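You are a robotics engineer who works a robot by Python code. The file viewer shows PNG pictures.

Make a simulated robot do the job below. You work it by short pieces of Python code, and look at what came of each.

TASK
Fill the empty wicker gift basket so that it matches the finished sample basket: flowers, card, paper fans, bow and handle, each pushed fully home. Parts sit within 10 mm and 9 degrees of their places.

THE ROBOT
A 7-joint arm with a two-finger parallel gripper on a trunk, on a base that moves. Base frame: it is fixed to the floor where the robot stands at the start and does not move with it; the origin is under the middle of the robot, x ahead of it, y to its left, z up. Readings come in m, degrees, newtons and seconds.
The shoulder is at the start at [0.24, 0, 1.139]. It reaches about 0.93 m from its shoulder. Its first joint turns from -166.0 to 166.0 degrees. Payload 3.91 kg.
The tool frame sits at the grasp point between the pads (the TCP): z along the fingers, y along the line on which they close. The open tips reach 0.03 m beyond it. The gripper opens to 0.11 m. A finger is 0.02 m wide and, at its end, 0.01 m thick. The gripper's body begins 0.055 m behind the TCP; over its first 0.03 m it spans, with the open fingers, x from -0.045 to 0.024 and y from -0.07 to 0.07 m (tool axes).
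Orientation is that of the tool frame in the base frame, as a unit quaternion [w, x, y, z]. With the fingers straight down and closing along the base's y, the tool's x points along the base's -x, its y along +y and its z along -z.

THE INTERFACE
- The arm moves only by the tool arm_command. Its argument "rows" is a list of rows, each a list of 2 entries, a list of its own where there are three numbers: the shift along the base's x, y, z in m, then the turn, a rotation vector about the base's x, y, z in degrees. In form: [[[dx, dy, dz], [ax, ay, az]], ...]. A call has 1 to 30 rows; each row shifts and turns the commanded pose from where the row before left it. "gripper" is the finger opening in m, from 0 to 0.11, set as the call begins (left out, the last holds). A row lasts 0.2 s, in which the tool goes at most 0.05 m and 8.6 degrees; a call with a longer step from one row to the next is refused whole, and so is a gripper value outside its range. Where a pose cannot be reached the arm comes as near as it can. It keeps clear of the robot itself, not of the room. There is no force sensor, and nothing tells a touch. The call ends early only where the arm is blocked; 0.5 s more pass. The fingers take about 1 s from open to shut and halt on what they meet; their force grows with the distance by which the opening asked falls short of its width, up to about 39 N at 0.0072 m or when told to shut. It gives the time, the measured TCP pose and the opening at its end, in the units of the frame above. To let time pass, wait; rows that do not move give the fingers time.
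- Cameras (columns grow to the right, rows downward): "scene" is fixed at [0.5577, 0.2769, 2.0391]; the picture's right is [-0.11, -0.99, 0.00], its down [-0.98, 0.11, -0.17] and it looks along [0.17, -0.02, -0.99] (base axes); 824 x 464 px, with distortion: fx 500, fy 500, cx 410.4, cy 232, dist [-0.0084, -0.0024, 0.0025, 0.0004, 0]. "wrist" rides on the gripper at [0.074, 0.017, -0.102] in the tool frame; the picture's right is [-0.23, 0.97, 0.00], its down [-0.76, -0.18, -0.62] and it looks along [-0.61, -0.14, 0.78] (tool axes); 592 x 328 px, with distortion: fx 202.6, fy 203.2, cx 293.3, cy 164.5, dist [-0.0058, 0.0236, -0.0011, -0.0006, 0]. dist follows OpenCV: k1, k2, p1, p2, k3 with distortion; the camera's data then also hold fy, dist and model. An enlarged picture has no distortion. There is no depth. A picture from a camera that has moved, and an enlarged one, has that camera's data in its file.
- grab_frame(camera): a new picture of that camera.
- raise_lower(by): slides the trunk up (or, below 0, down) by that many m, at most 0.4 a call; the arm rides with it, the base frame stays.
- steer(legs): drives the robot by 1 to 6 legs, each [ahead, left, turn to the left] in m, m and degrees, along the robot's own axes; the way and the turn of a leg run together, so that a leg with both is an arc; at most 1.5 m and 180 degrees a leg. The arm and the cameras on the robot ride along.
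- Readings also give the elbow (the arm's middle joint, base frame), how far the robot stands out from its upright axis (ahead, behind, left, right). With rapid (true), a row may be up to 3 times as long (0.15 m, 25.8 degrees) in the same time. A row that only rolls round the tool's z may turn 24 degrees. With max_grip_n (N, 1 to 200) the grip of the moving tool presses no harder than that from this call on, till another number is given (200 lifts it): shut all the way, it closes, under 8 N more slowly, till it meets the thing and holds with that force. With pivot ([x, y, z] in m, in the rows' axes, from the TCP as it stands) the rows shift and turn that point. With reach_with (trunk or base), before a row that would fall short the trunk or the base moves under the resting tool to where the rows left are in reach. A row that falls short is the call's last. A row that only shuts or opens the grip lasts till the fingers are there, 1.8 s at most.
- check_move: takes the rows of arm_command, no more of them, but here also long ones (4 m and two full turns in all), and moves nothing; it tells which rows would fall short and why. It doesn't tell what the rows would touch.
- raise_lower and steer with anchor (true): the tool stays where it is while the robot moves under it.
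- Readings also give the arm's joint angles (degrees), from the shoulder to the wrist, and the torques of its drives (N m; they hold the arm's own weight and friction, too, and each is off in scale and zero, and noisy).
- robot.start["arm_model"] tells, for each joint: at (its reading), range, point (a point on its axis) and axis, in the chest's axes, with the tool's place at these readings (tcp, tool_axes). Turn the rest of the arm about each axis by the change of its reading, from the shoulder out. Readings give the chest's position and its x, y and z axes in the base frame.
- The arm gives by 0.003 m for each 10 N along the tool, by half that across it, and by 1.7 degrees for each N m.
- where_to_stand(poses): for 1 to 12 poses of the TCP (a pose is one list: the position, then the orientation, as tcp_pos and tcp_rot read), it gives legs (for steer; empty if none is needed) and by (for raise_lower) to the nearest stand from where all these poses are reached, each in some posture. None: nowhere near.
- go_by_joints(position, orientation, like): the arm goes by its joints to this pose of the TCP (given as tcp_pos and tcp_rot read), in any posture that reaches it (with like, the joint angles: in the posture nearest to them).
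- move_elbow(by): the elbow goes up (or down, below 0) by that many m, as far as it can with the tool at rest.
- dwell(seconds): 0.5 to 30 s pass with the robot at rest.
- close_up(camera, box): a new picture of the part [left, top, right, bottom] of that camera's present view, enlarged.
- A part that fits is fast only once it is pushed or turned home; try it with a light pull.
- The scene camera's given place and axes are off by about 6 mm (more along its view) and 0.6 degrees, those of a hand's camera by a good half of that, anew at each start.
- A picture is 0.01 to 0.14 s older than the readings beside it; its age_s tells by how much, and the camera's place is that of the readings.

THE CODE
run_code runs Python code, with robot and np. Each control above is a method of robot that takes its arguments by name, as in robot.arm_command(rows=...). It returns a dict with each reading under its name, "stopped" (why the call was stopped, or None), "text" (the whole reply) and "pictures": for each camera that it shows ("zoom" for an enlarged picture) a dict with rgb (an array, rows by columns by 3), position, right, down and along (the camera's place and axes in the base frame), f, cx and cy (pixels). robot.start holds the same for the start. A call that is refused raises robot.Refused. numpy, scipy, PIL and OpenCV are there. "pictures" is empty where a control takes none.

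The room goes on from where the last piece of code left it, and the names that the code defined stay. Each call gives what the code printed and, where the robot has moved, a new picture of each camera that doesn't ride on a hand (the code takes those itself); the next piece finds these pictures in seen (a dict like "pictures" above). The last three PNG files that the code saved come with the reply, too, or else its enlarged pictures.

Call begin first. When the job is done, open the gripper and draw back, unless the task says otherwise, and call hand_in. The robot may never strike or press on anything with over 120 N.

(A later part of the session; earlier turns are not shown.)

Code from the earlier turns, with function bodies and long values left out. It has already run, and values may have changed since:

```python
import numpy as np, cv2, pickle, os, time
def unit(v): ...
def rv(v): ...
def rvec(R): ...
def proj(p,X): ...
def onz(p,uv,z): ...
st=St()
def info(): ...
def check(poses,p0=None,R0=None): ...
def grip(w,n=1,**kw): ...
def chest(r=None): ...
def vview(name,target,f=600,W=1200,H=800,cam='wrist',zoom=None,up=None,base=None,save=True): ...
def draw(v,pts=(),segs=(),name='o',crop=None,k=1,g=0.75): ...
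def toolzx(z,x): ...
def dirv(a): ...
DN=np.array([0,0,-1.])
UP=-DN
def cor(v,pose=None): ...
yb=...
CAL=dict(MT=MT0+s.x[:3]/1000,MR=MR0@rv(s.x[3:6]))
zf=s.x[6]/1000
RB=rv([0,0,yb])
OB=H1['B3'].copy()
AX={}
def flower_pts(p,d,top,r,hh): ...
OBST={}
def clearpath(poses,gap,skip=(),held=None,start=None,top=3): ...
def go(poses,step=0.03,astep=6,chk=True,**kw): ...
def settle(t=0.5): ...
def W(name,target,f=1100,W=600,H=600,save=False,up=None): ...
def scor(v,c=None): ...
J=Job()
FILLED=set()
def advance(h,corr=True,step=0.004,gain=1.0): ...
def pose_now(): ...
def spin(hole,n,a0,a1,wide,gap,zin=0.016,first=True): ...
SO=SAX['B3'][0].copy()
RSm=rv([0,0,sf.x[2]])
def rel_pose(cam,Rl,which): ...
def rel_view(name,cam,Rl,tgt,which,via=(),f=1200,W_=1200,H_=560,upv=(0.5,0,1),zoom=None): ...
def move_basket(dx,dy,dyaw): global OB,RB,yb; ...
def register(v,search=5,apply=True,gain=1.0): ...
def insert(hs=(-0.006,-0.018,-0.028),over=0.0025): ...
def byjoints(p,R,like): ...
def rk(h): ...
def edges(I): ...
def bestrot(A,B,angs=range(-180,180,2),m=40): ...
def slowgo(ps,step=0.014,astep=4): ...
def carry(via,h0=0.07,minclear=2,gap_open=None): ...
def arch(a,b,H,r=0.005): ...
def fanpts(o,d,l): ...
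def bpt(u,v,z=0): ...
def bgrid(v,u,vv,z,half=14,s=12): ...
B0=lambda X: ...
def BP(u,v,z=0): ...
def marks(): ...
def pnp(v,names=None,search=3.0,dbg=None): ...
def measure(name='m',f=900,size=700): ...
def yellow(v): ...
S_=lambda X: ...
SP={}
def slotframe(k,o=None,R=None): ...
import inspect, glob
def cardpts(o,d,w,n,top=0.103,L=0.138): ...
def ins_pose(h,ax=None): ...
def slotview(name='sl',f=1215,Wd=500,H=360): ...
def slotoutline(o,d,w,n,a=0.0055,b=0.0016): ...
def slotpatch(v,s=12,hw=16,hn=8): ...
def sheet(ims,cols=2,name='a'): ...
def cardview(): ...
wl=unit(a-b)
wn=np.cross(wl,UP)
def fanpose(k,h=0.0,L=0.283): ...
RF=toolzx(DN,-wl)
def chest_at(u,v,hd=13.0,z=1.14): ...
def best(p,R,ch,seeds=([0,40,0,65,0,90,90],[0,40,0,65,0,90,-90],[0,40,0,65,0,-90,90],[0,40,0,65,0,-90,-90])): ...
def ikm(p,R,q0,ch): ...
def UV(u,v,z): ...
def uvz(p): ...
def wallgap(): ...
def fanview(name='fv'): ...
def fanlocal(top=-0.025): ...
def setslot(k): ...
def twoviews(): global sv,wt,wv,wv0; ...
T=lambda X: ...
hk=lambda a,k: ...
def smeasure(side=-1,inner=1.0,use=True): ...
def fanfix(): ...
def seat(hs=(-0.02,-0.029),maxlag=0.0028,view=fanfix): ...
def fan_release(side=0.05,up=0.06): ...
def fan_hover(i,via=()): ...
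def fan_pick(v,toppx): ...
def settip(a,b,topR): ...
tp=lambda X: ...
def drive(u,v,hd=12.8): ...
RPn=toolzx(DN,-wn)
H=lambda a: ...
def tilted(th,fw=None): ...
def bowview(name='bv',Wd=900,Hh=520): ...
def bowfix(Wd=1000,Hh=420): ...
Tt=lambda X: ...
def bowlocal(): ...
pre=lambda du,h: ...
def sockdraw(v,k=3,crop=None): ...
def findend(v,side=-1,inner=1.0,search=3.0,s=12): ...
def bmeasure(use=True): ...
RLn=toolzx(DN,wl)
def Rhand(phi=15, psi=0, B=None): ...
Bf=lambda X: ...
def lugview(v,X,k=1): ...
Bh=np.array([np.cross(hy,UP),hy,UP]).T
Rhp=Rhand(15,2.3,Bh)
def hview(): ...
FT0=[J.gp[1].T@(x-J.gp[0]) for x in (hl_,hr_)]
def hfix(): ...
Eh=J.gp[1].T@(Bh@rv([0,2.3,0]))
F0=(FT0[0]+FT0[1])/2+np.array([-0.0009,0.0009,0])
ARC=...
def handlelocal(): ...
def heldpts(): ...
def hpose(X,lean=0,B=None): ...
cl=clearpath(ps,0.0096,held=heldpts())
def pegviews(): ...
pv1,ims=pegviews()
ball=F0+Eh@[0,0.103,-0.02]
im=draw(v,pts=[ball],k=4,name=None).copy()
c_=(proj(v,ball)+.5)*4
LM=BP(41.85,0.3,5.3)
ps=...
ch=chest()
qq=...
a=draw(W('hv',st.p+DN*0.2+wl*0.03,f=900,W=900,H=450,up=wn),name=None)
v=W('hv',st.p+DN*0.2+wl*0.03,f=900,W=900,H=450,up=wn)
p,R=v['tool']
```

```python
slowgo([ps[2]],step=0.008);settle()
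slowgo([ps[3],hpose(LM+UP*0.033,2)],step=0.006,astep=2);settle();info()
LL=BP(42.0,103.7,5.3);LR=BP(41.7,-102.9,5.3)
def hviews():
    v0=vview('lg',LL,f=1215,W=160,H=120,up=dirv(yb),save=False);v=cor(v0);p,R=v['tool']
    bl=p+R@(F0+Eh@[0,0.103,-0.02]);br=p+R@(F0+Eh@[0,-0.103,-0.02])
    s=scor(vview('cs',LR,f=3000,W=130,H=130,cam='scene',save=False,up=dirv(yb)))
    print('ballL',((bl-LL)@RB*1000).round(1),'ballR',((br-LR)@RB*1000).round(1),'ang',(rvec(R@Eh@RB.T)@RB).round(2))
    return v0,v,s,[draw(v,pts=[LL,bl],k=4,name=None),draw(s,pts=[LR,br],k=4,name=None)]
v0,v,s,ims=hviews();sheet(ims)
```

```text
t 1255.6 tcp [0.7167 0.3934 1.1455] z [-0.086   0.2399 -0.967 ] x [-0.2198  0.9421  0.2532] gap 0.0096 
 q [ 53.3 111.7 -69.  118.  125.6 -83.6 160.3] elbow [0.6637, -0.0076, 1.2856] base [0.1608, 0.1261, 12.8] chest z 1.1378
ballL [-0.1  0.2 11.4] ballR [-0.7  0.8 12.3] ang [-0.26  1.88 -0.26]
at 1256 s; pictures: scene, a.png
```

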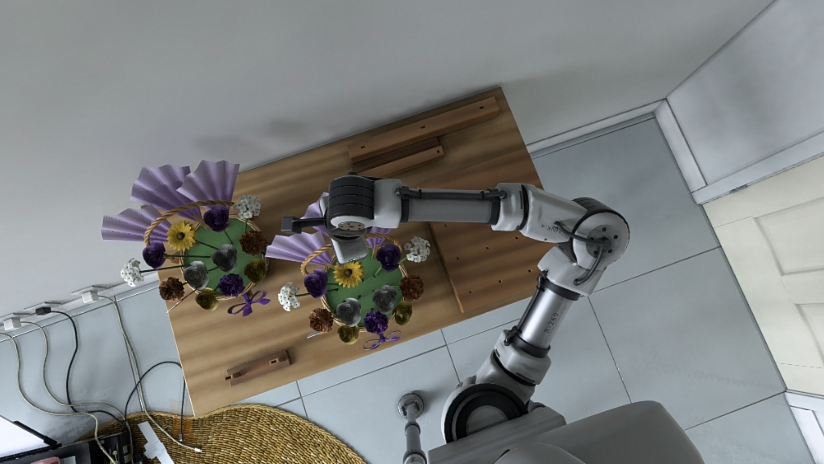

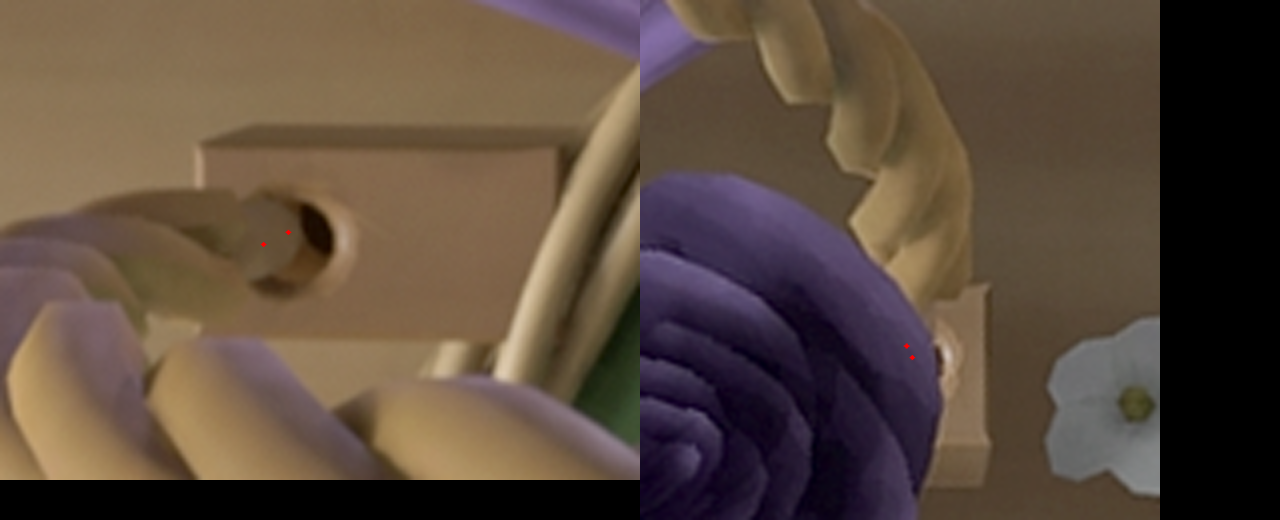

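```python
J.ax=(LL,UP.copy());J.w=RB[:,1];J.n=RB[:,0];J.hole='handle'
J.tip=F0+Eh@[0.0004,0.103,-0.02];J.Rins=RB@rv([0,1.5,-0.08])@Eh.T;J.bias=J.w*-0.0003;J.soff=np.zeros(3)
im,gw,gn=slotpatch(v,hn=14,hw=20)
iw=np.argmin(abs(gw-(-0.4)));jn=np.argmin(abs(gn-(-0.75)))
TPL=np.log(im[jn-120:jn+120,iw+34:iw+170,:].astype('f4')+10)
def findlug(v):
    im,gw,gn=slotpatch(v,12,hn=14,hw=20);L=np.log(im.astype('f4')+10)
    hp=lambda a:(a-cv2.GaussianBlur(a,(0,0),10)).mean(-1)
    S=cv2.matchTemplate(hp(L),hp(TPL),cv2.TM_CCOEFF_NORMED)
    ii,jj=np.mgrid[:S.shape[0],:S.shape[1]];S[(abs(gw[np.maximum(jj-34,0)])>3)|(abs(gn[ii+120])>3)]=-1
    i,j=np.unravel_index(S.argmax(),S.shape);return gw[j-34],gn[i+120],S[i,j]
def hmeasure(use=True):
    o,d=J.ax;v0=vview('lg',o,f=1215,W=170,H=130,up=J.n,save=False);v=cor(v0);p,R=v['tool'];sc=0
    if use:
        a,b,sc=findlug(v)
        if sc>0.45: J.soff=-(J.w*a+J.n*b)/1000
    p=p+J.soff;v=cor(v0,(p,R));tip=p+R@J.tip;h=(tip-o)@d;lat=tip-o-d*h;br=tip-R@Eh[:,1]*0.206
    J.m=dict(p=p,R=R,h=h,lat=lat-J.bias,v=v,ang=rvec(J.Rins@R.T))
    print('sc %.2f off %.1f %.1f | h %.1f lat(w,n) %.2f %.2f right(n,w,h) %s ang %s | lag %.1f gap %.1f'%(sc,J.soff@J.w*1000,J.soff@J.n*1000,h*1000,lat@J.w*1000,lat@J.n*1000,((br-LR)@RB*1000).round(1),(J.m['ang']@RB).round(1),(p-st.cp)@d*1000,st.gap*1000),st.tq[:4])
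    im=draw(v,pts=[o,tip],k=3.5,name=None).copy();c_=(proj(v,o)+.5)*3.5;cv2.circle(im,(int(c_[0]),int(c_[1])),int(3.5*0.0047*1215/np.linalg.norm(o-v['position'])),(0,255,255),1)
    return im
ims=[hmeasure()];st.cp=J.m['p']-J.soff;st.cR=J.m['R'].copy()
for h in (0.008,0.005):
    advance(h,gain=0.8);ims.append(hmeasure())
ims.append(hviews()[3][1]);sheet(ims)
```

```text
sc 0.89 off 0.3 0.7 | h 11.3 lat(w,n) 0.57 1.03 right(n,w,h) [ 0.4  1.2 12.3] ang [ 0.3 -0.4  0.2] | lag -1.1 gap 9.6 [ 0.11 10.63  8.67 -4.36]
sc 0.93 off -0.1 0.7 | h 8.1 lat(w,n) -0.63 1.14 right(n,w,h) [ 0.4 -0.   8.3] ang [ 0.  -0.1  0.2] | lag 0.1 gap 9.6 [-0.19 11.49  9.15 -4.37]
sc 0.87 off 0.3 1.0 | h 5.9 lat(w,n) -1.01 -0.54 right(n,w,h) [-1.2 -0.4  6.1] ang [ 0.1 -0.   0.2] | lag 1.1 gap 9.6 [-0.72 10.67  8.68 -3.89]
ballL [-1.9 -1.3  5.9] ballR [-2.6 -0.7  6.1] ang [-0.07  1.53 -0.27]
at 1258 s; pictures: scene, a.png
```

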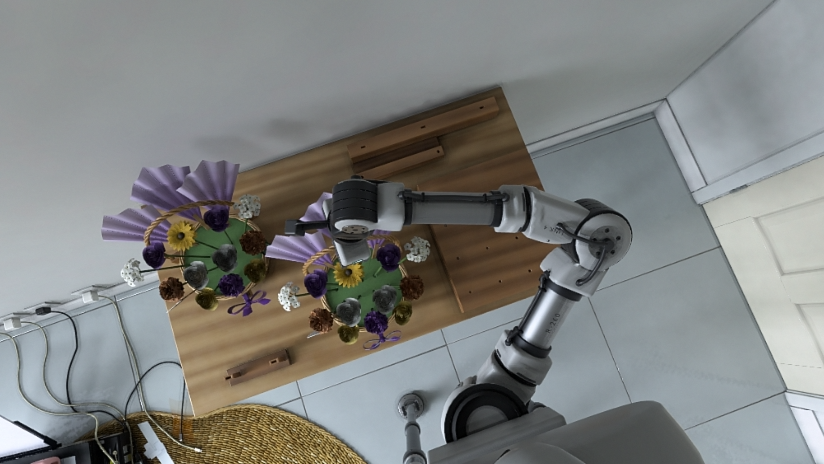

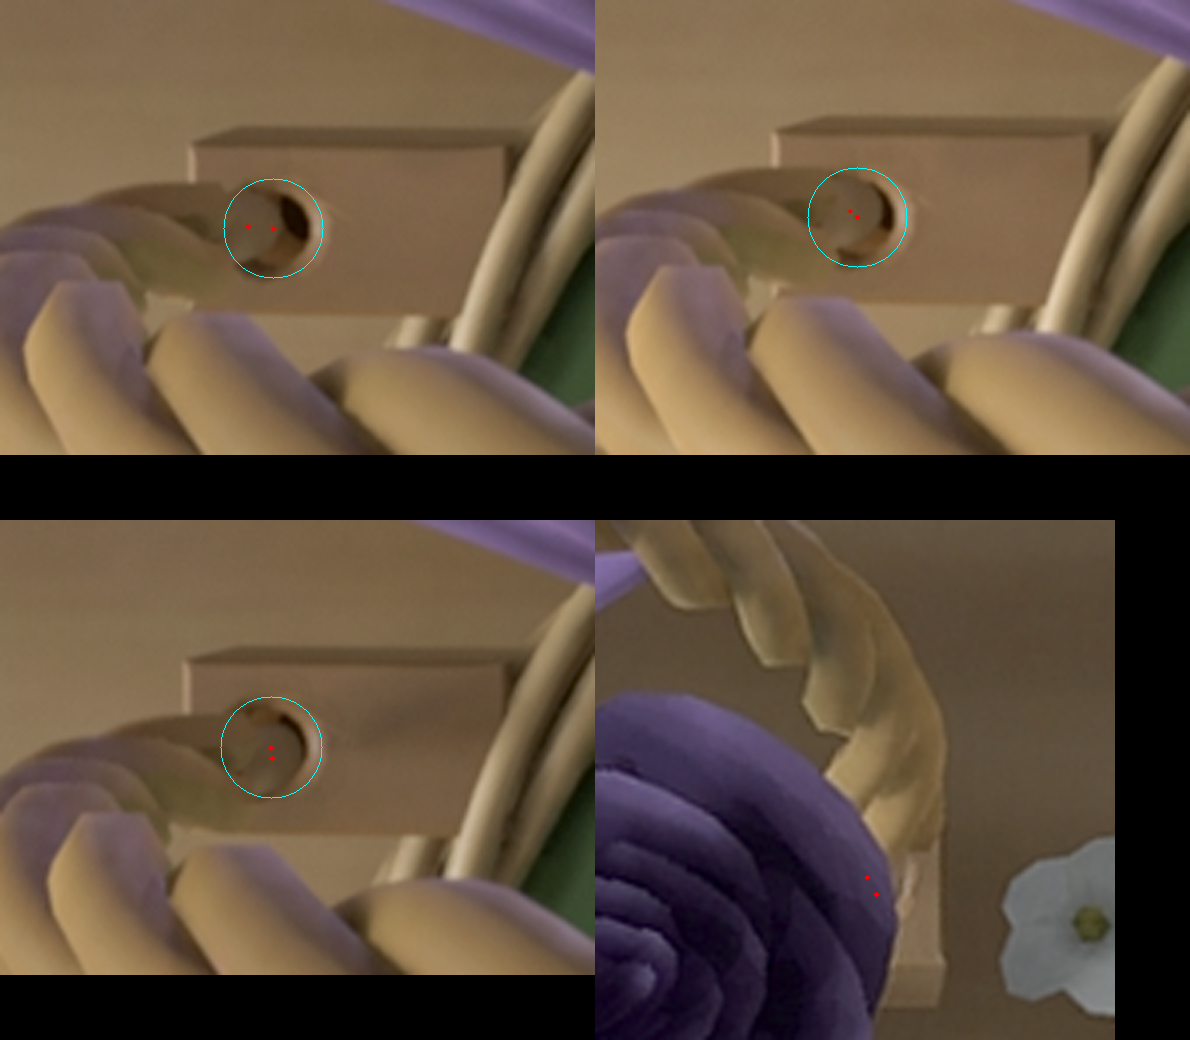

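```python
J.bias=J.w*-0.0002+J.n*0.0003;J.m['lat']=J.m['lat']-J.w*0.0001-J.n*0.0003
ims=[]
for h in (0.0025,-0.001,-0.005):
    advance(h,gain=0.6 if h>0 else 0.3,step=0.003);ims.append(hmeasure())
    if J.m['h']-h>0.002: print('LAG');break
ims.append(hviews()[3][1]);sheet(ims)
```

```text
sc 0.62 off -0.2 0.2 | h 1.8 lat(w,n) -0.00 -1.04 right(n,w,h) [-0.1  0.6  1.9] ang [ 0.   0.  -0.3] | lag 0.4 gap 9.6 [ 0.17 11.46  8.62 -4.02]
sc 0.60 off 1.5 -1.2 | h -0.5 lat(w,n) 1.16 -0.91 right(n,w,h) [-0.1  1.8 -0.4] ang [ 0.   0.  -0.2] | lag 0.8 gap 9.6 [-0.04 11.03  9.18 -4.06]
sc 0.70 off 1.1 0.3 | h -5.7 lat(w,n) 1.14 -0.66 right(n,w,h) [ 0.1  1.7 -5.6] ang [ 0.  -0.  -0.2] | lag 0.1 gap 9.6 [ 0.23 10.95  8.83 -4.17]
ballL [-1.4  0.1 -5.7] ballR [-0.6  0.7 -5.6] ang [-0.03  1.51  0.14]
at 1261 s; pictures: scene, a.png
```

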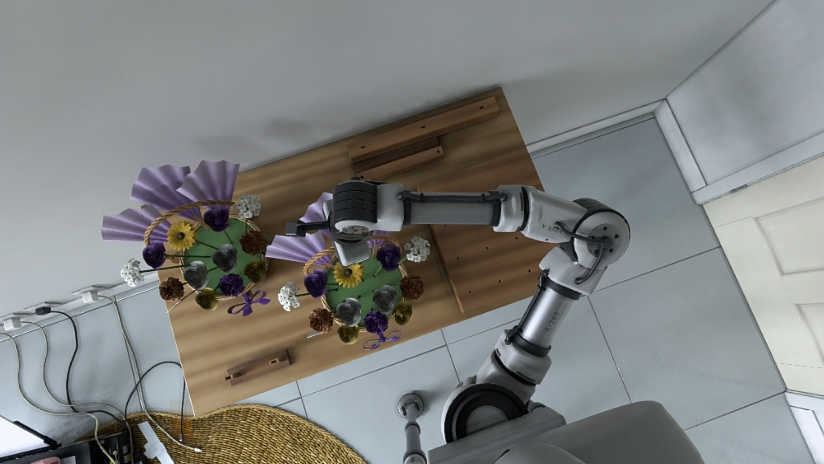

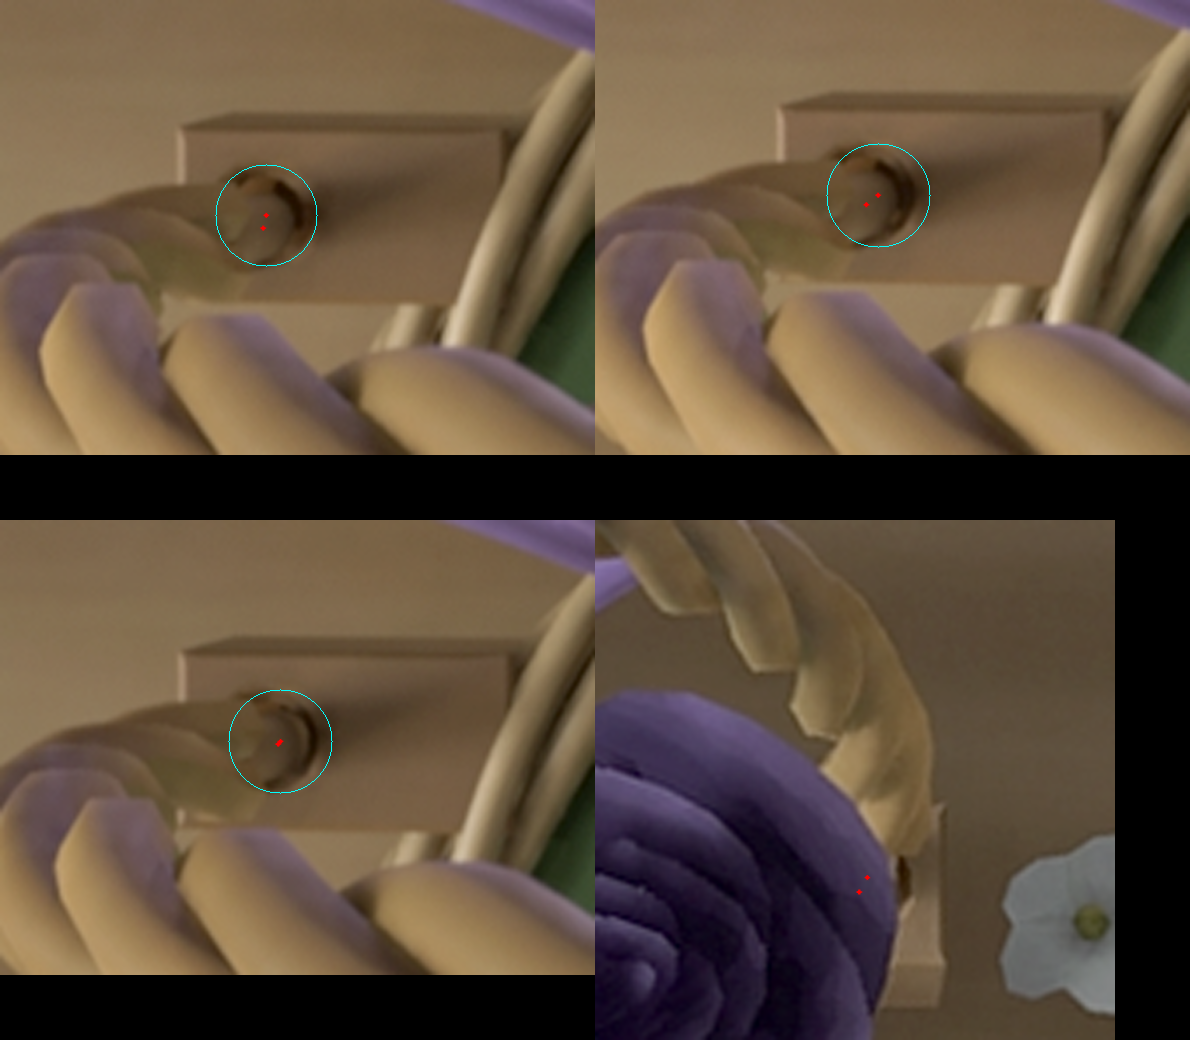

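```python
J.soff=(J.w*0.2+J.n*0.6)/1000;J.bias=np.zeros(3);ims=[]
hmeasure(use=False)
for h,lean in ((-0.012,1.0),(-0.017,0.4)):
    J.Rins=RB@rv([0,lean,0.1])@Eh.T;J.m['ang']=rvec(J.Rins@J.m['R'].T);J.m['lat']=J.m['lat']*0.2
    advance(h,gain=1.0,step=0.003);ims.append(hmeasure(use=False))
    assert J.m['h']-h<0.0025
l0=(J.m['p']-st.cp)@UP
for k in range(5):
    go([(st.cp-UP*0.002,st.cR)],step=0.003,chk=False);settle()
    im=hmeasure(use=False);lag=(J.m['p']-st.cp)@UP-l0
    if lag>0.0025: break
J.lag=lag;ims+=[im,hviews()[3][1]];sheet(ims)
```

```text
sc 0.00 off 0.2 0.6 | h -5.7 lat(w,n) 0.26 -0.40 right(n,w,h) [ 0.4  0.9 -5.6] ang [ 0.  -0.  -0.2] | lag 0.1 gap 9.6 [ 0.23 10.95  8.83 -4.17]
sc 0.00 off 0.2 0.6 | h -11.8 lat(w,n) -1.45 0.72 right(n,w,h) [  1.4  -0.8 -11.3] ang [ 0.2  0.1 -0. ] | lag 0.6 gap 9.6 [-0.14 11.24  9.31 -4.01]
sc 0.00 off 0.2 0.6 | h -16.7 lat(w,n) -0.61 1.53 right(n,w,h) [  2.1  -0.  -17.4] ang [-0.2  0.1  0. ] | lag 0.6 gap 9.6 [-0.04 11.08  8.84 -4.12]
sc 0.00 off 0.2 0.6 | h -17.2 lat(w,n) -0.66 1.12 right(n,w,h) [  2.2  -0.1 -18.2] ang [-0.3  0.2 -0.1] | lag 1.8 gap 9.6 [ 0.41 10.96  8.86 -4.2 ]
sc 0.00 off 0.2 0.6 | h -20.9 lat(w,n) 0.21 1.19 right(n,w,h) [  1.9   0.8 -21.7] ang [-0.2  0.1 -0. ] | lag 0.3 gap 9.6 [-0.16 11.1   8.95 -3.74]
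sc 0.00 off 0.2 0.6 | h -22.9 lat(w,n) 0.32 0.63 right(n,w,h) [  1.6   0.9 -23.5] ang [-0.2  0.1 -0.1] | lag 0.3 gap 9.6 [ 0.13 11.22  9.   -3.95]
sc 0.00 off 0.2 0.6 | h -23.7 lat(w,n) 0.09 1.29 right(n,w,h) [  2.1   0.7 -24.1] ang [-0.1  0.2 -0. ] | lag 1.7 gap 9.6 [ 0.45 10.63  6.94 -3.41]
OFF by [ 1.4 -1.2  4.6] [ 0.12 -0.44  0.1 ]
sc 0.00 off 0.2 0.6 | h -22.5 lat(w,n) -0.65 2.70 right(n,w,h) [  3.4  -0.  -23.4] ang [-0.2  0.3  0. ] | lag 4.6 gap 9.6 [ 1.14 10.48  4.78 -2.23]
ballL [  1.7  -0.8 -22.5] ballR [  2.4  -0.2 -23.4] ang [0.24 0.07 0.1 ]
at 1269 s; pictures: scene, a.png
```

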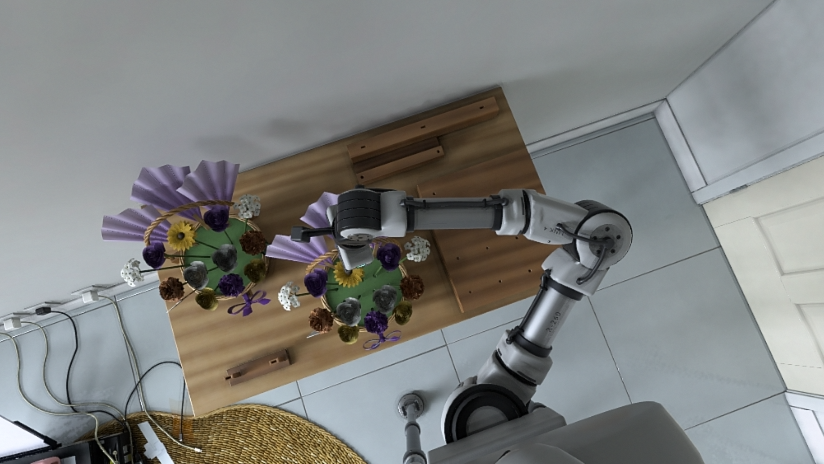

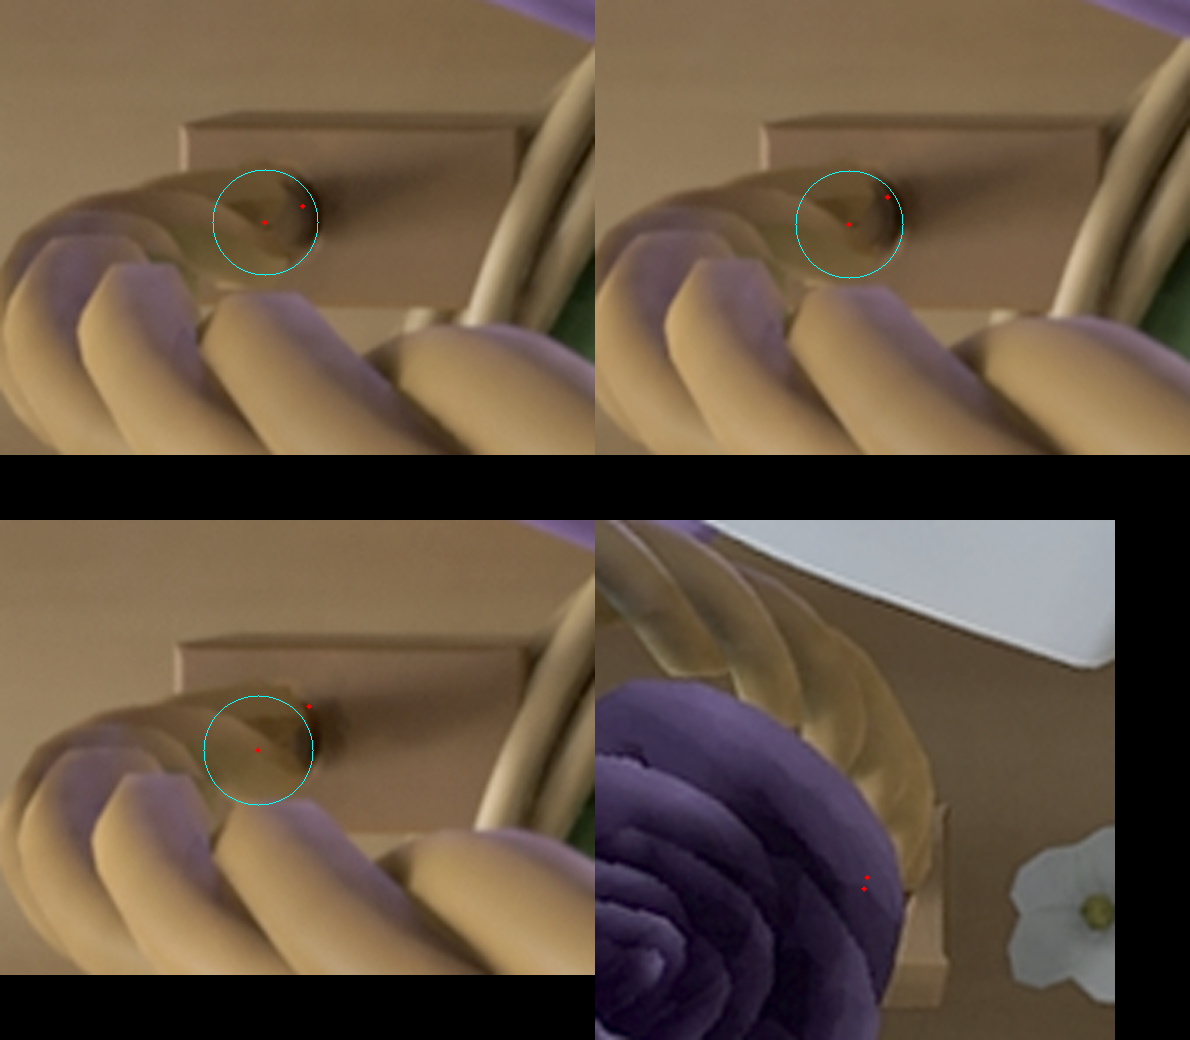

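```python
go([(st.cp+UP*0.0035,st.cR)],step=0.003,chk=False);settle();hmeasure(use=False)
p,R=pose_now();topw=p+R@(F0+Eh@[0,0,0.224]);print('top',Bf(topw))
du=(41.3-1.5-Bf(topw)[0])/1000;Rn=rv(RB[:,1]*np.degrees(du/0.244))
go([(st.cp+RB[:,0]*du,Rn@st.cR)],step=0.002,chk=False);settle();hmeasure(use=False)
p,R=pose_now();topw=p+R@(F0+Eh@[0,0,0.224]);print('top',Bf(topw))
a=W('hv',BP(41,20,120),f=900,W=1000,H=350,up=dirv(yb))
grip(0.034,max_grip_n=200);settle(1.5);b=W('hv',BP(41,20,120),f=900,W=1000,H=350,up=dirv(yb))
go([(st.cp+UP*0.05,st.cR)],step=0.008);settle();grip(0.08);settle();c=W('hv',BP(41,20,120),f=900,W=1000,H=350,up=dirv(yb))
sheet([draw(x,pts=[LL,LR,BP(41.3,0,227)],name=None) for x in (a,b,c)],cols=1);info()
```

```text
sc 0.00 off 0.2 0.6 | h -22.3 lat(w,n) 0.40 1.88 right(n,w,h) [  2.5   1.  -23.3] ang [-0.3  0.2  0. ] | lag 1.2 gap 9.6 [ 0.07 11.34  8.77 -3.62]
top [ 43.7  -0.3 226.5]
sc 0.00 off 0.2 0.6 | h -23.4 lat(w,n) -0.30 -0.05 right(n,w,h) [  0.2   0.3 -24.2] ang [-0.2  0.9  0.1] | lag 0.2 gap 9.6 [-0.31 10.69  9.12 -3.61]
top [ 38.8  -0.7 225.5]
t 1277.8 tcp [0.7086 0.3901 1.1615] z [-0.0498  0.2579 -0.9649] x [-0.234   0.9362  0.2623] gap 0.0795 
 q [ 54.8 112.  -65.8 119.7 125.4 -83.7 161.2] elbow [0.657, -0.0132, 1.29] base [0.1608, 0.1261, 12.8] chest z 1.1396
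at 1278 s; pictures: scene, a.png
```

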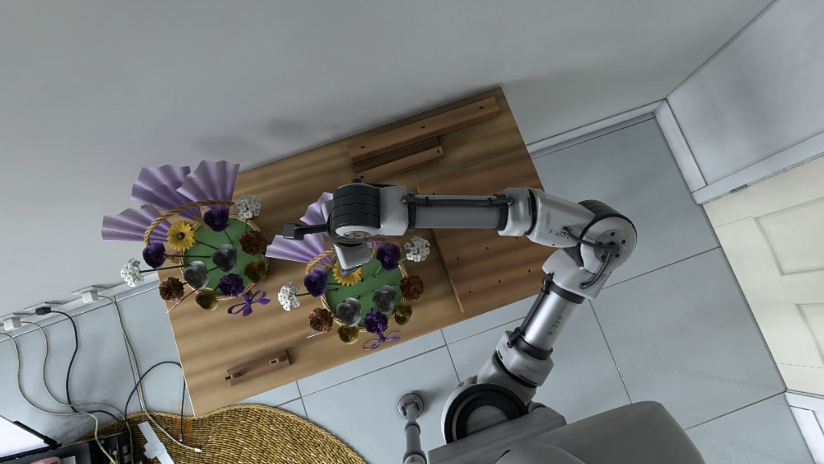

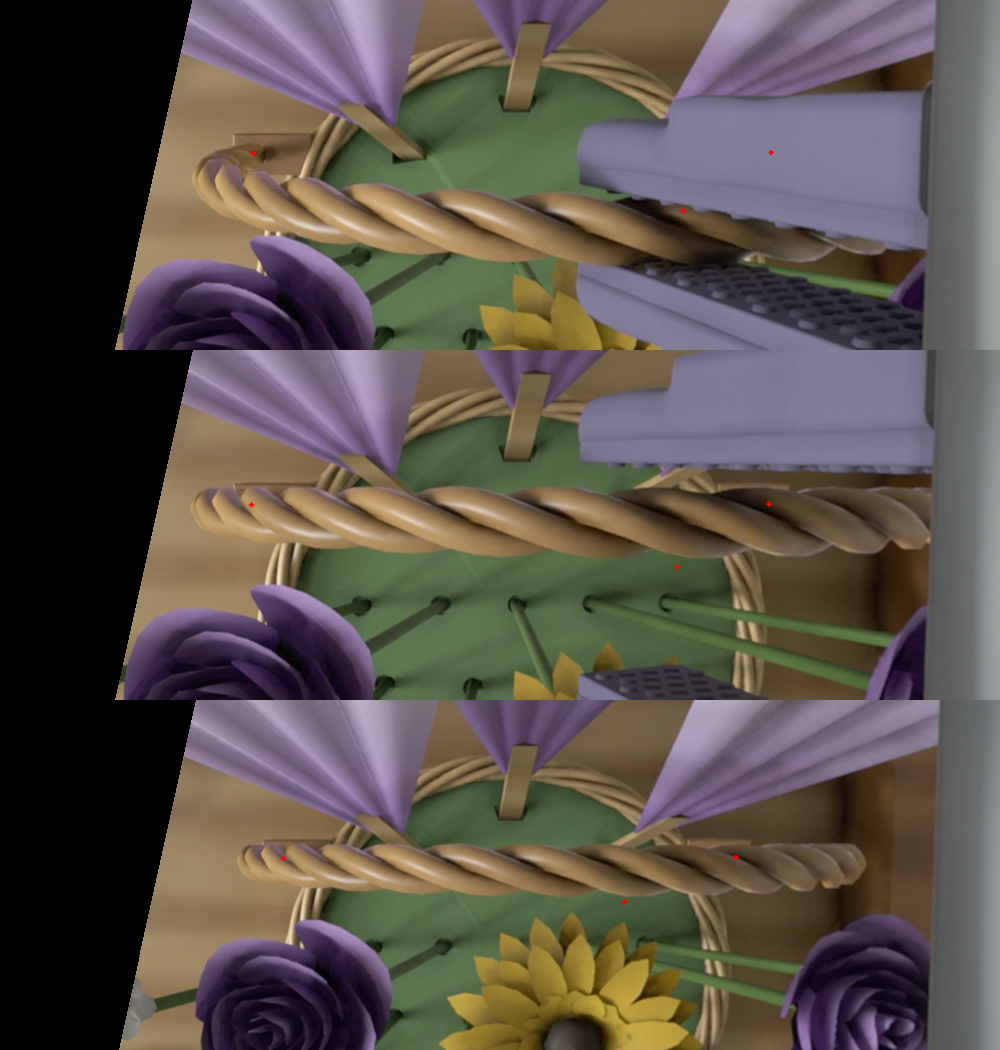

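```python
FILLED.add('handle');P=handlelocal();OBST['p_handle']=np.c_[BP(41.3,0,2.3)+P[:,:3]@(RB@rv([0,1.6,0])).T,P[:,3]]
print('sun back',Bf(onz(c,(571,212),zf+0.2026)),'handle top',Bf(onz(c,(625,169),zf+0.2263)))
ps=[(st.cp-wl*0.15,st.cR),(UV(0.80,-0.06,1.16),RLn),(UV(0.80,-0.06,1.16),RPn)]
cl=clearpath(ps,0.08);print(cl);assert cl[0][0]>10
go(ps);settle();info()
a=scor(vview('sb',BP(20,0,100),f=2300,W=800,H=800,cam='scene',save=False,up=RB[:,0]))
b=scor(vview('ss',SO+RSm@np.array([0.02,0,0.1]),f=2400,W=800,H=800,cam='scene',save=False,up=RSm[:,0]))
sheet([draw(b,name=None),draw(a,name=None)])
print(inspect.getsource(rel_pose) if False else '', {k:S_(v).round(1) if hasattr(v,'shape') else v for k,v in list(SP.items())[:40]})
```

```text
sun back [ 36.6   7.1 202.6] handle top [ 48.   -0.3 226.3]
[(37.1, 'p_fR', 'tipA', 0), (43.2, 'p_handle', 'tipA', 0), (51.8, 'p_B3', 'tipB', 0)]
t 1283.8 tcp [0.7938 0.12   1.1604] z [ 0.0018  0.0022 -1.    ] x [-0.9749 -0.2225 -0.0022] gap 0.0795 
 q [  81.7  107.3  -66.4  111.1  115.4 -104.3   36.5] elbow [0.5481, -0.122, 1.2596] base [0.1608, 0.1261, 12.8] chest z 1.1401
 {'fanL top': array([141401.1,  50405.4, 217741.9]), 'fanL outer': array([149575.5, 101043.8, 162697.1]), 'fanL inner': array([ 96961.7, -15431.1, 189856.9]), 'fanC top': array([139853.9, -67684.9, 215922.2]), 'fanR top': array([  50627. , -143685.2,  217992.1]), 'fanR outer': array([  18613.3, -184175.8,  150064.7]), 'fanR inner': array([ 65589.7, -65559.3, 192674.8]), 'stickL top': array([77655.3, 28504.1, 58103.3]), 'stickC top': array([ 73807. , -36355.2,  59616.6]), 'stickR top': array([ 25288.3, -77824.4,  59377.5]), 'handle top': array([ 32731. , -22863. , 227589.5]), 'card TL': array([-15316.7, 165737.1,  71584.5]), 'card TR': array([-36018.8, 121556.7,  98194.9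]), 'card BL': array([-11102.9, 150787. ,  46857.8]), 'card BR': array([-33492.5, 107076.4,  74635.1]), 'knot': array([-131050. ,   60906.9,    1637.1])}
at 1284 s; pictures: scene, a.png
```

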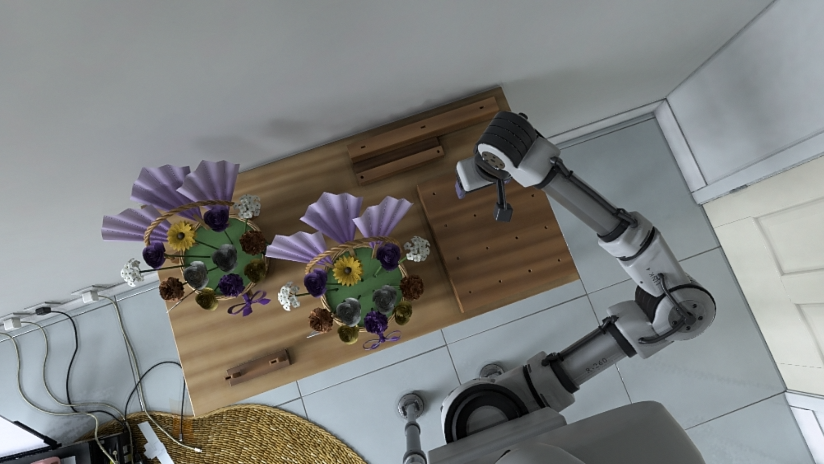

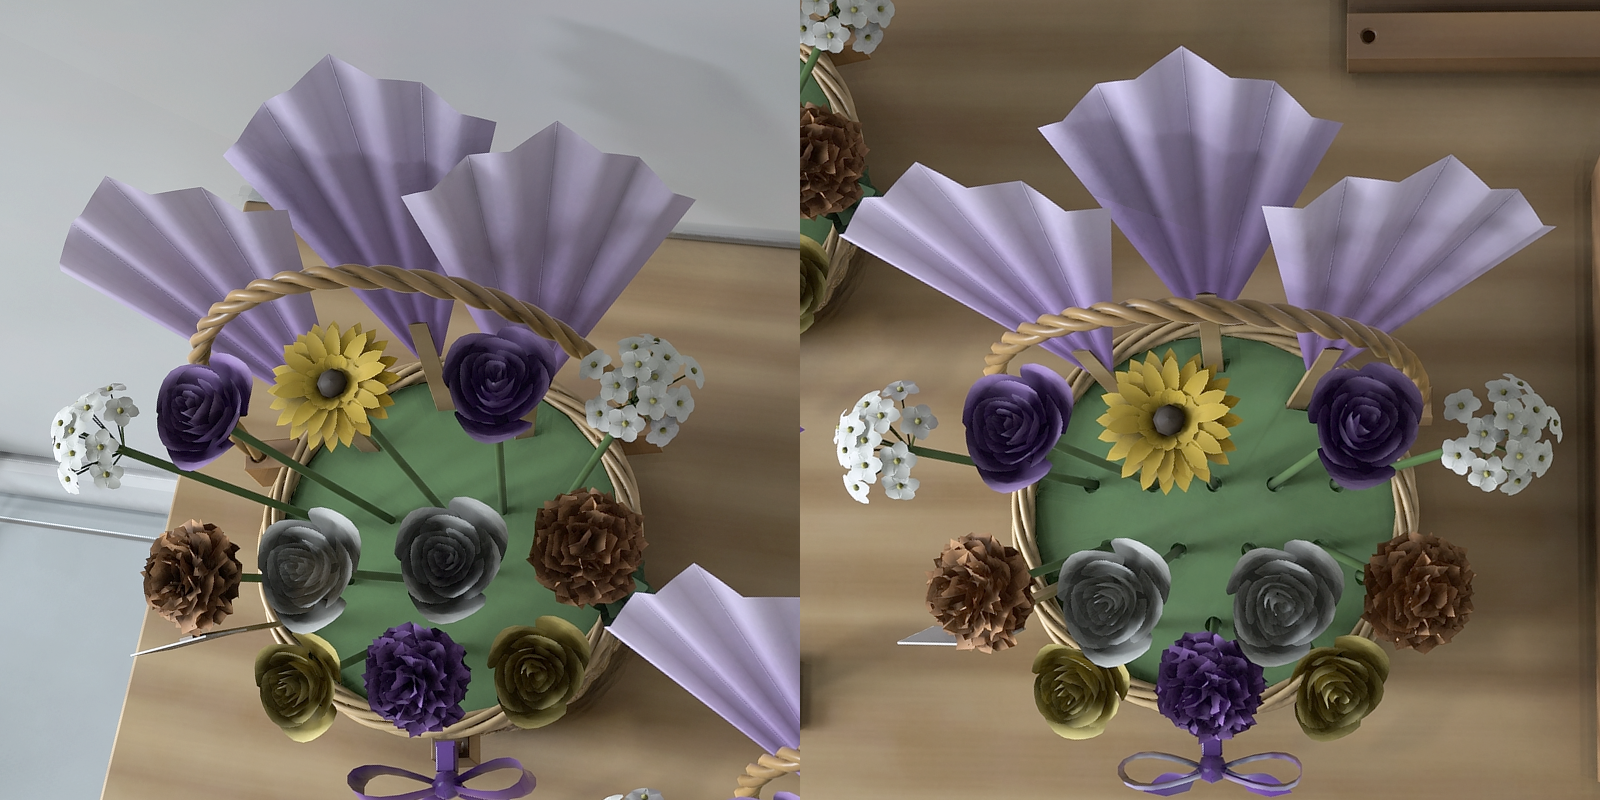

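```python
drive(-0.26,0.09);drive(-0.26,0.25)
def relp(cam,Rl,which):
    o,R=(OB,RB) if which=='b' else (SO,RSm);Rt=R@Rl;return o+R@np.array(cam)-Rt@CAL['MT'],Rt
Rl=toolzx([np.cos(np.radians(2)),0,-np.sin(np.radians(2))],[0,0,1.]);cam=(-0.33,0.0,0.27)
pb_=relp(cam,Rl,'b');ps_=relp(cam,Rl,'s')
via=[(UV(0.38,0.15,1.16),RF),(UV(0.40,0.18,1.14),rv([0,0,50])@RF),(UV(0.44,0.2,1.12),tilted(30))]
print(clearpath(via+[pb_],0.11),check(via+[pb_,(UV(0.50,0.42,1.07),ps_[1]),ps_]),clearpath([(UV(0.50,0.42,1.07),ps_[1]),ps_],0.11,start=pb_))
```

```text
t 1287.8 tcp [0.352  0.0185 1.1609] z [ 0.0018  0.0022 -1.    ] x [-0.9754 -0.2206 -0.0022] gap 0.0795 
 q [  81.8  107.3  -66.4  111.2  115.4 -104.3   36.5] elbow [0.1031, -0.2209, 1.2597] base [-0.2832, 0.029, 13.2] chest z 1.1403
[-0.2697  0.0911 13.2   ] [ 0.3473 -0.0601  1.1609]
t 1291.0 tcp [0.3259 0.1711 1.1607] z [ 0.0018  0.0022 -1.    ] x [-0.9767 -0.2148 -0.0022] gap 0.0795 
 q [  81.8  107.3  -66.4  111.2  115.4 -104.3   36.5] elbow [0.0777, -0.0677, 1.2631] base [-0.312, 0.1864, 12.3] chest z 1.1406
[-0.2628  0.251  12.3   ] [0.3558 0.0945 1.1607]
[(118.3, 'p_M3', 'tipA', 3), (123.5, 'p_M2', 'tipB', 3), (126.7, 'p_M1', 'tipB', 3)] every row is in reach [(48.5, 'p_B1', 'finA', 1), (82.9, 'p_M1', 'finA', 1), (99.8, 'p_B2', 'finA', 1)]
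at 1291 s; pictures: scene
```

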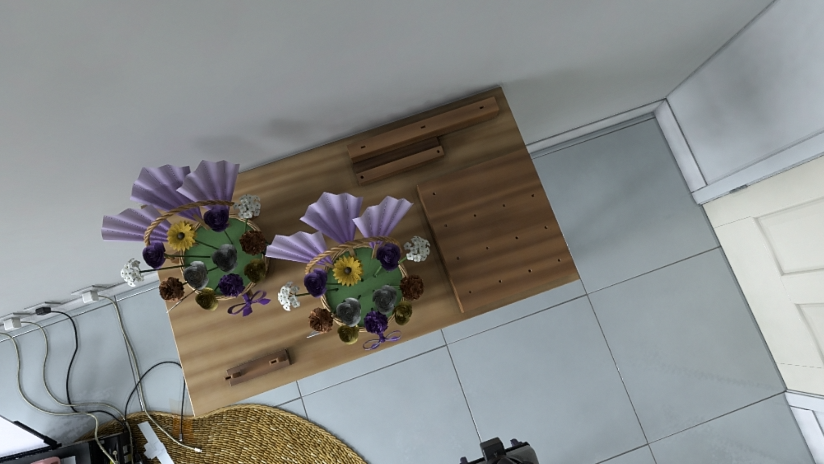

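```python
def pview(name,cam,Rl,tgt,which,via=(),f=1100,W_=1300,H_=900):
    o,R=(OB,RB) if which=='b' else (SO,RSm)
    ps=list(via)+[relp(cam,Rl,which)];cl=clearpath(ps,0.11);print(cl);assert cl[0][0]>20
    go(ps,gripper=0.11);settle();st.cp,st.cR=pose_now();go([ps[-1]],chk=False);settle()
    v=cor(vview(name,o+R@np.array(tgt),f=f,W=W_,H=H_,save=False,up=UP));print('cam',(R.T@(v['position']-o)*1000).round(1),st.r['elbow']);return v
vb1=pview('vb1',cam,Rl,(0,0,0.12),'b',via)
vs1=pview('vs1',cam,Rl,(0,0,0.12),'s',[(UV(0.50,0.42,1.07),ps_[1])])
draw(vb1,name='a');draw(vs1,name='b')
```

```text
[(118.3, 'p_M3', 'tipA', 3), (123.5, 'p_M2', 'tipB', 3), (126.7, 'p_M1', 'tipB', 3)]
cam [-330.4    2.4  270.1] [0.1262, -0.0424, 1.0365]
[(48.5, 'p_B1', 'finA', 1), (82.9, 'p_M1', 'finA', 1), (99.8, 'p_B2', 'finA', 1)]
cam [-330.4   -0.3  270.2] [0.2705, 0.1929, 1.049]
at 1307 s; pictures: scene, a.png, b.png
```

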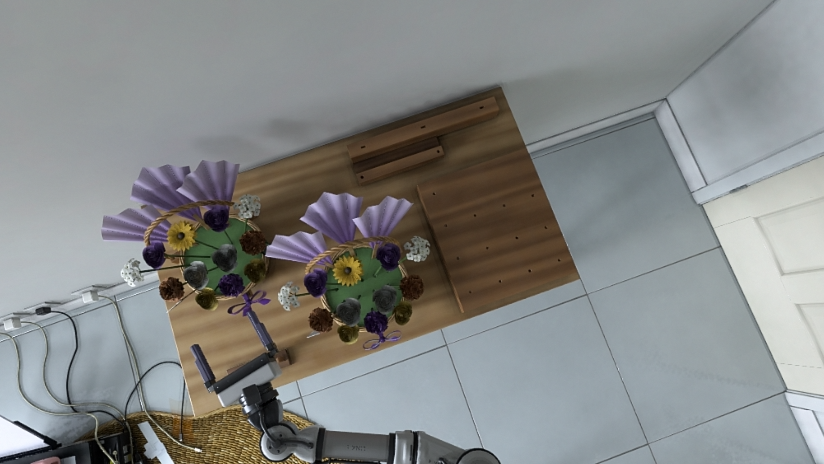

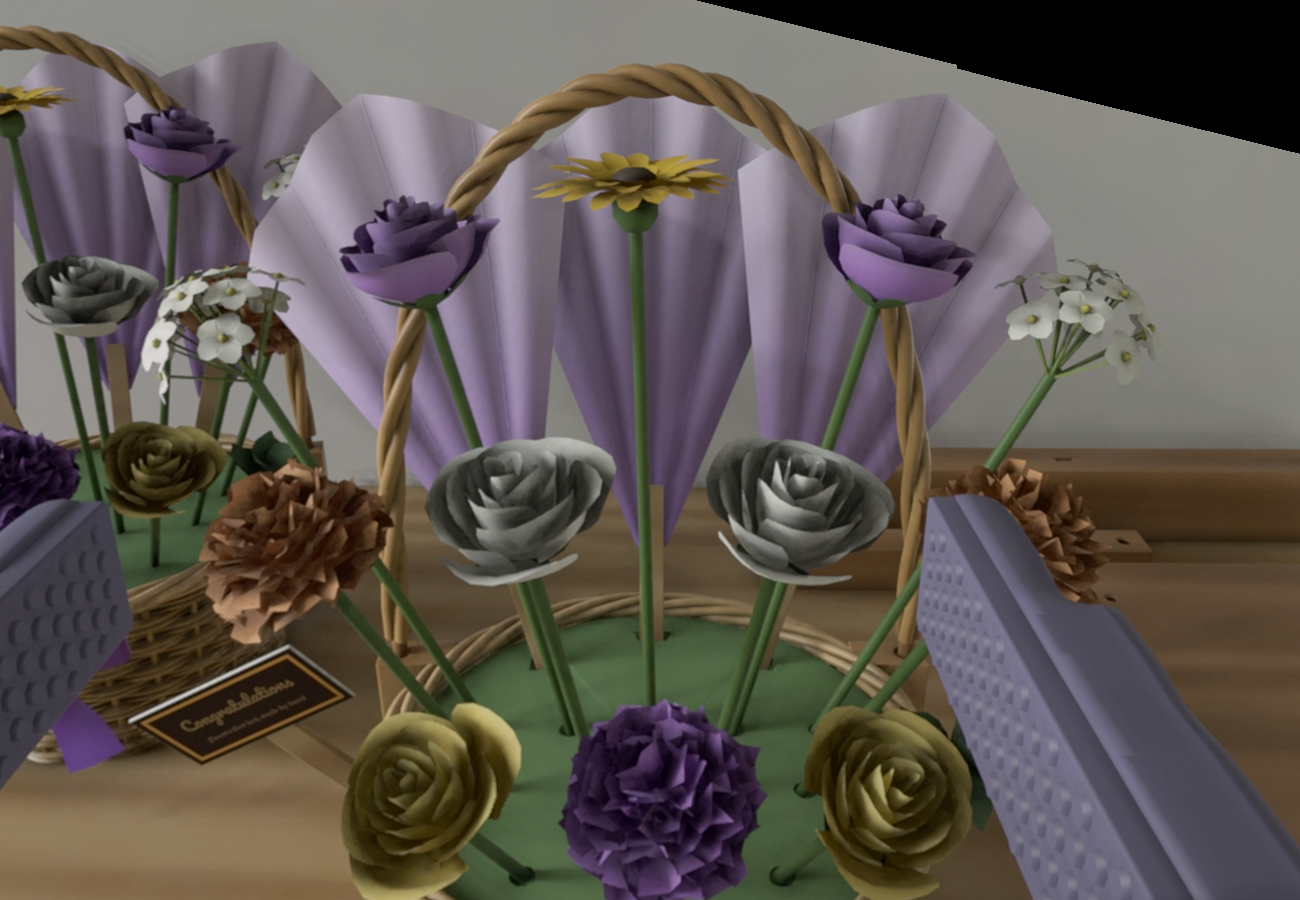

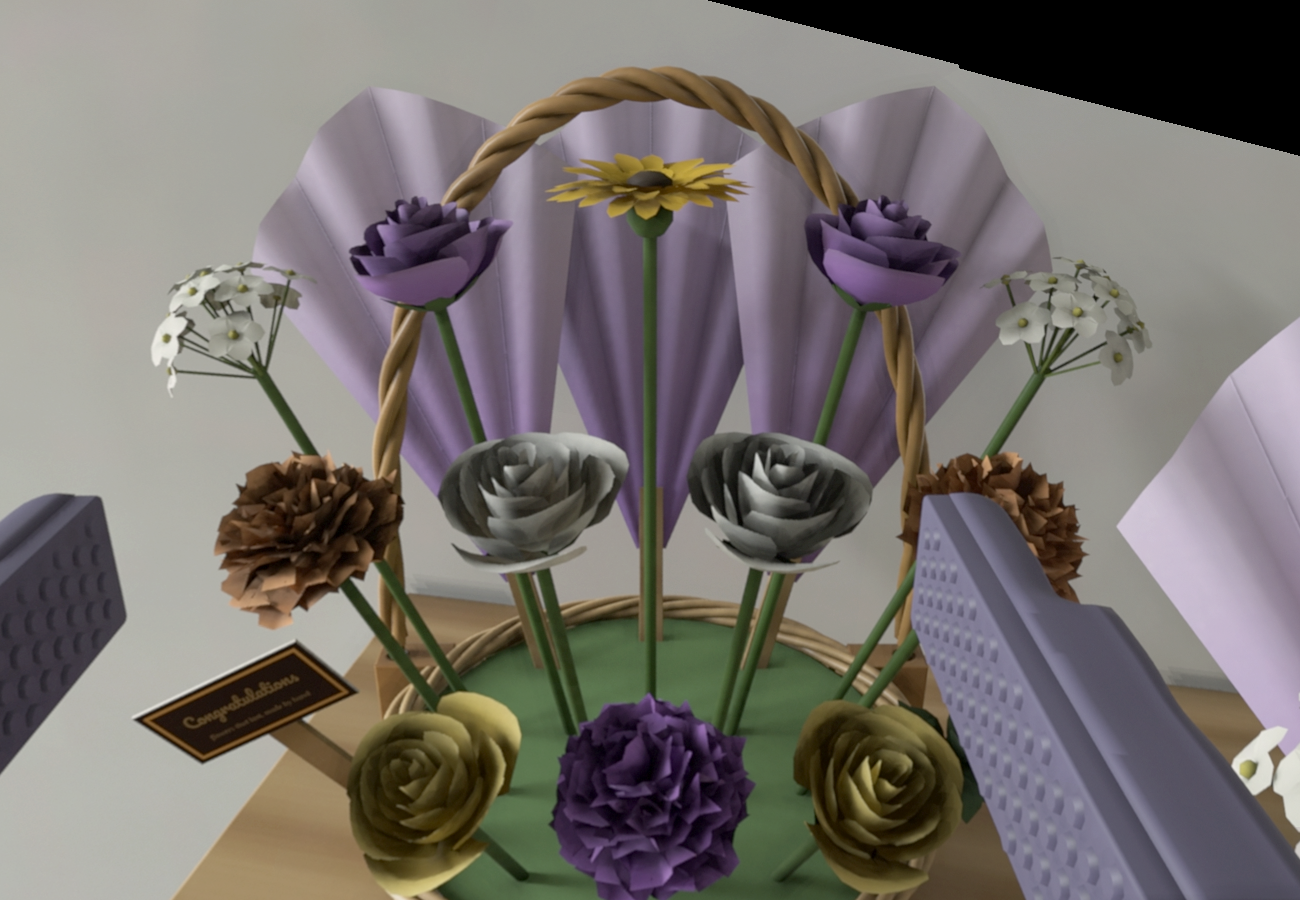

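```python
Rl2=rv([0,0,-8])@toolzx([np.cos(np.radians(4)),0,-np.sin(np.radians(4))],[0,0,1.]);cam2=(-0.37,0.06,0.13)
vs2=pview('vs2',cam2,Rl2,(-0.09,0,0.02),'s',[(ps_[0]-RSm[:,0]*0.05+RSm[:,1]*0.05,ps_[1])],f=1100,W_=1200,H_=700)
pb2=relp(cam2,Rl2,'b')
vb2=pview('vb2',cam2,Rl2,(-0.09,0,0.02),'b',[(UV(0.48,0.47,0.97),pb2[1])],f=1100,W_=1200,H_=700)
draw(vb2,name='a');draw(vs2,name='b')
```

```text
[(56.2, 'p_B1', 'finA', 0), (74.3, 'stand', 'finB', 1), (84.0, 's_bow', 'tipA', 1)]
cam [-370.4   59.   130. ] [0.2479, 0.2378, 0.9737]
[(76.8, 'stand', 'finB', 0), (78.2, 'p_card', 'tipA', 0), (93.1, 's_bow', 'tipA', 0)]
cam [-368.7   59.7  129.7] [0.1526, 0.0035, 0.9837]
at 1315 s; pictures: scene, a.png, b.png
```

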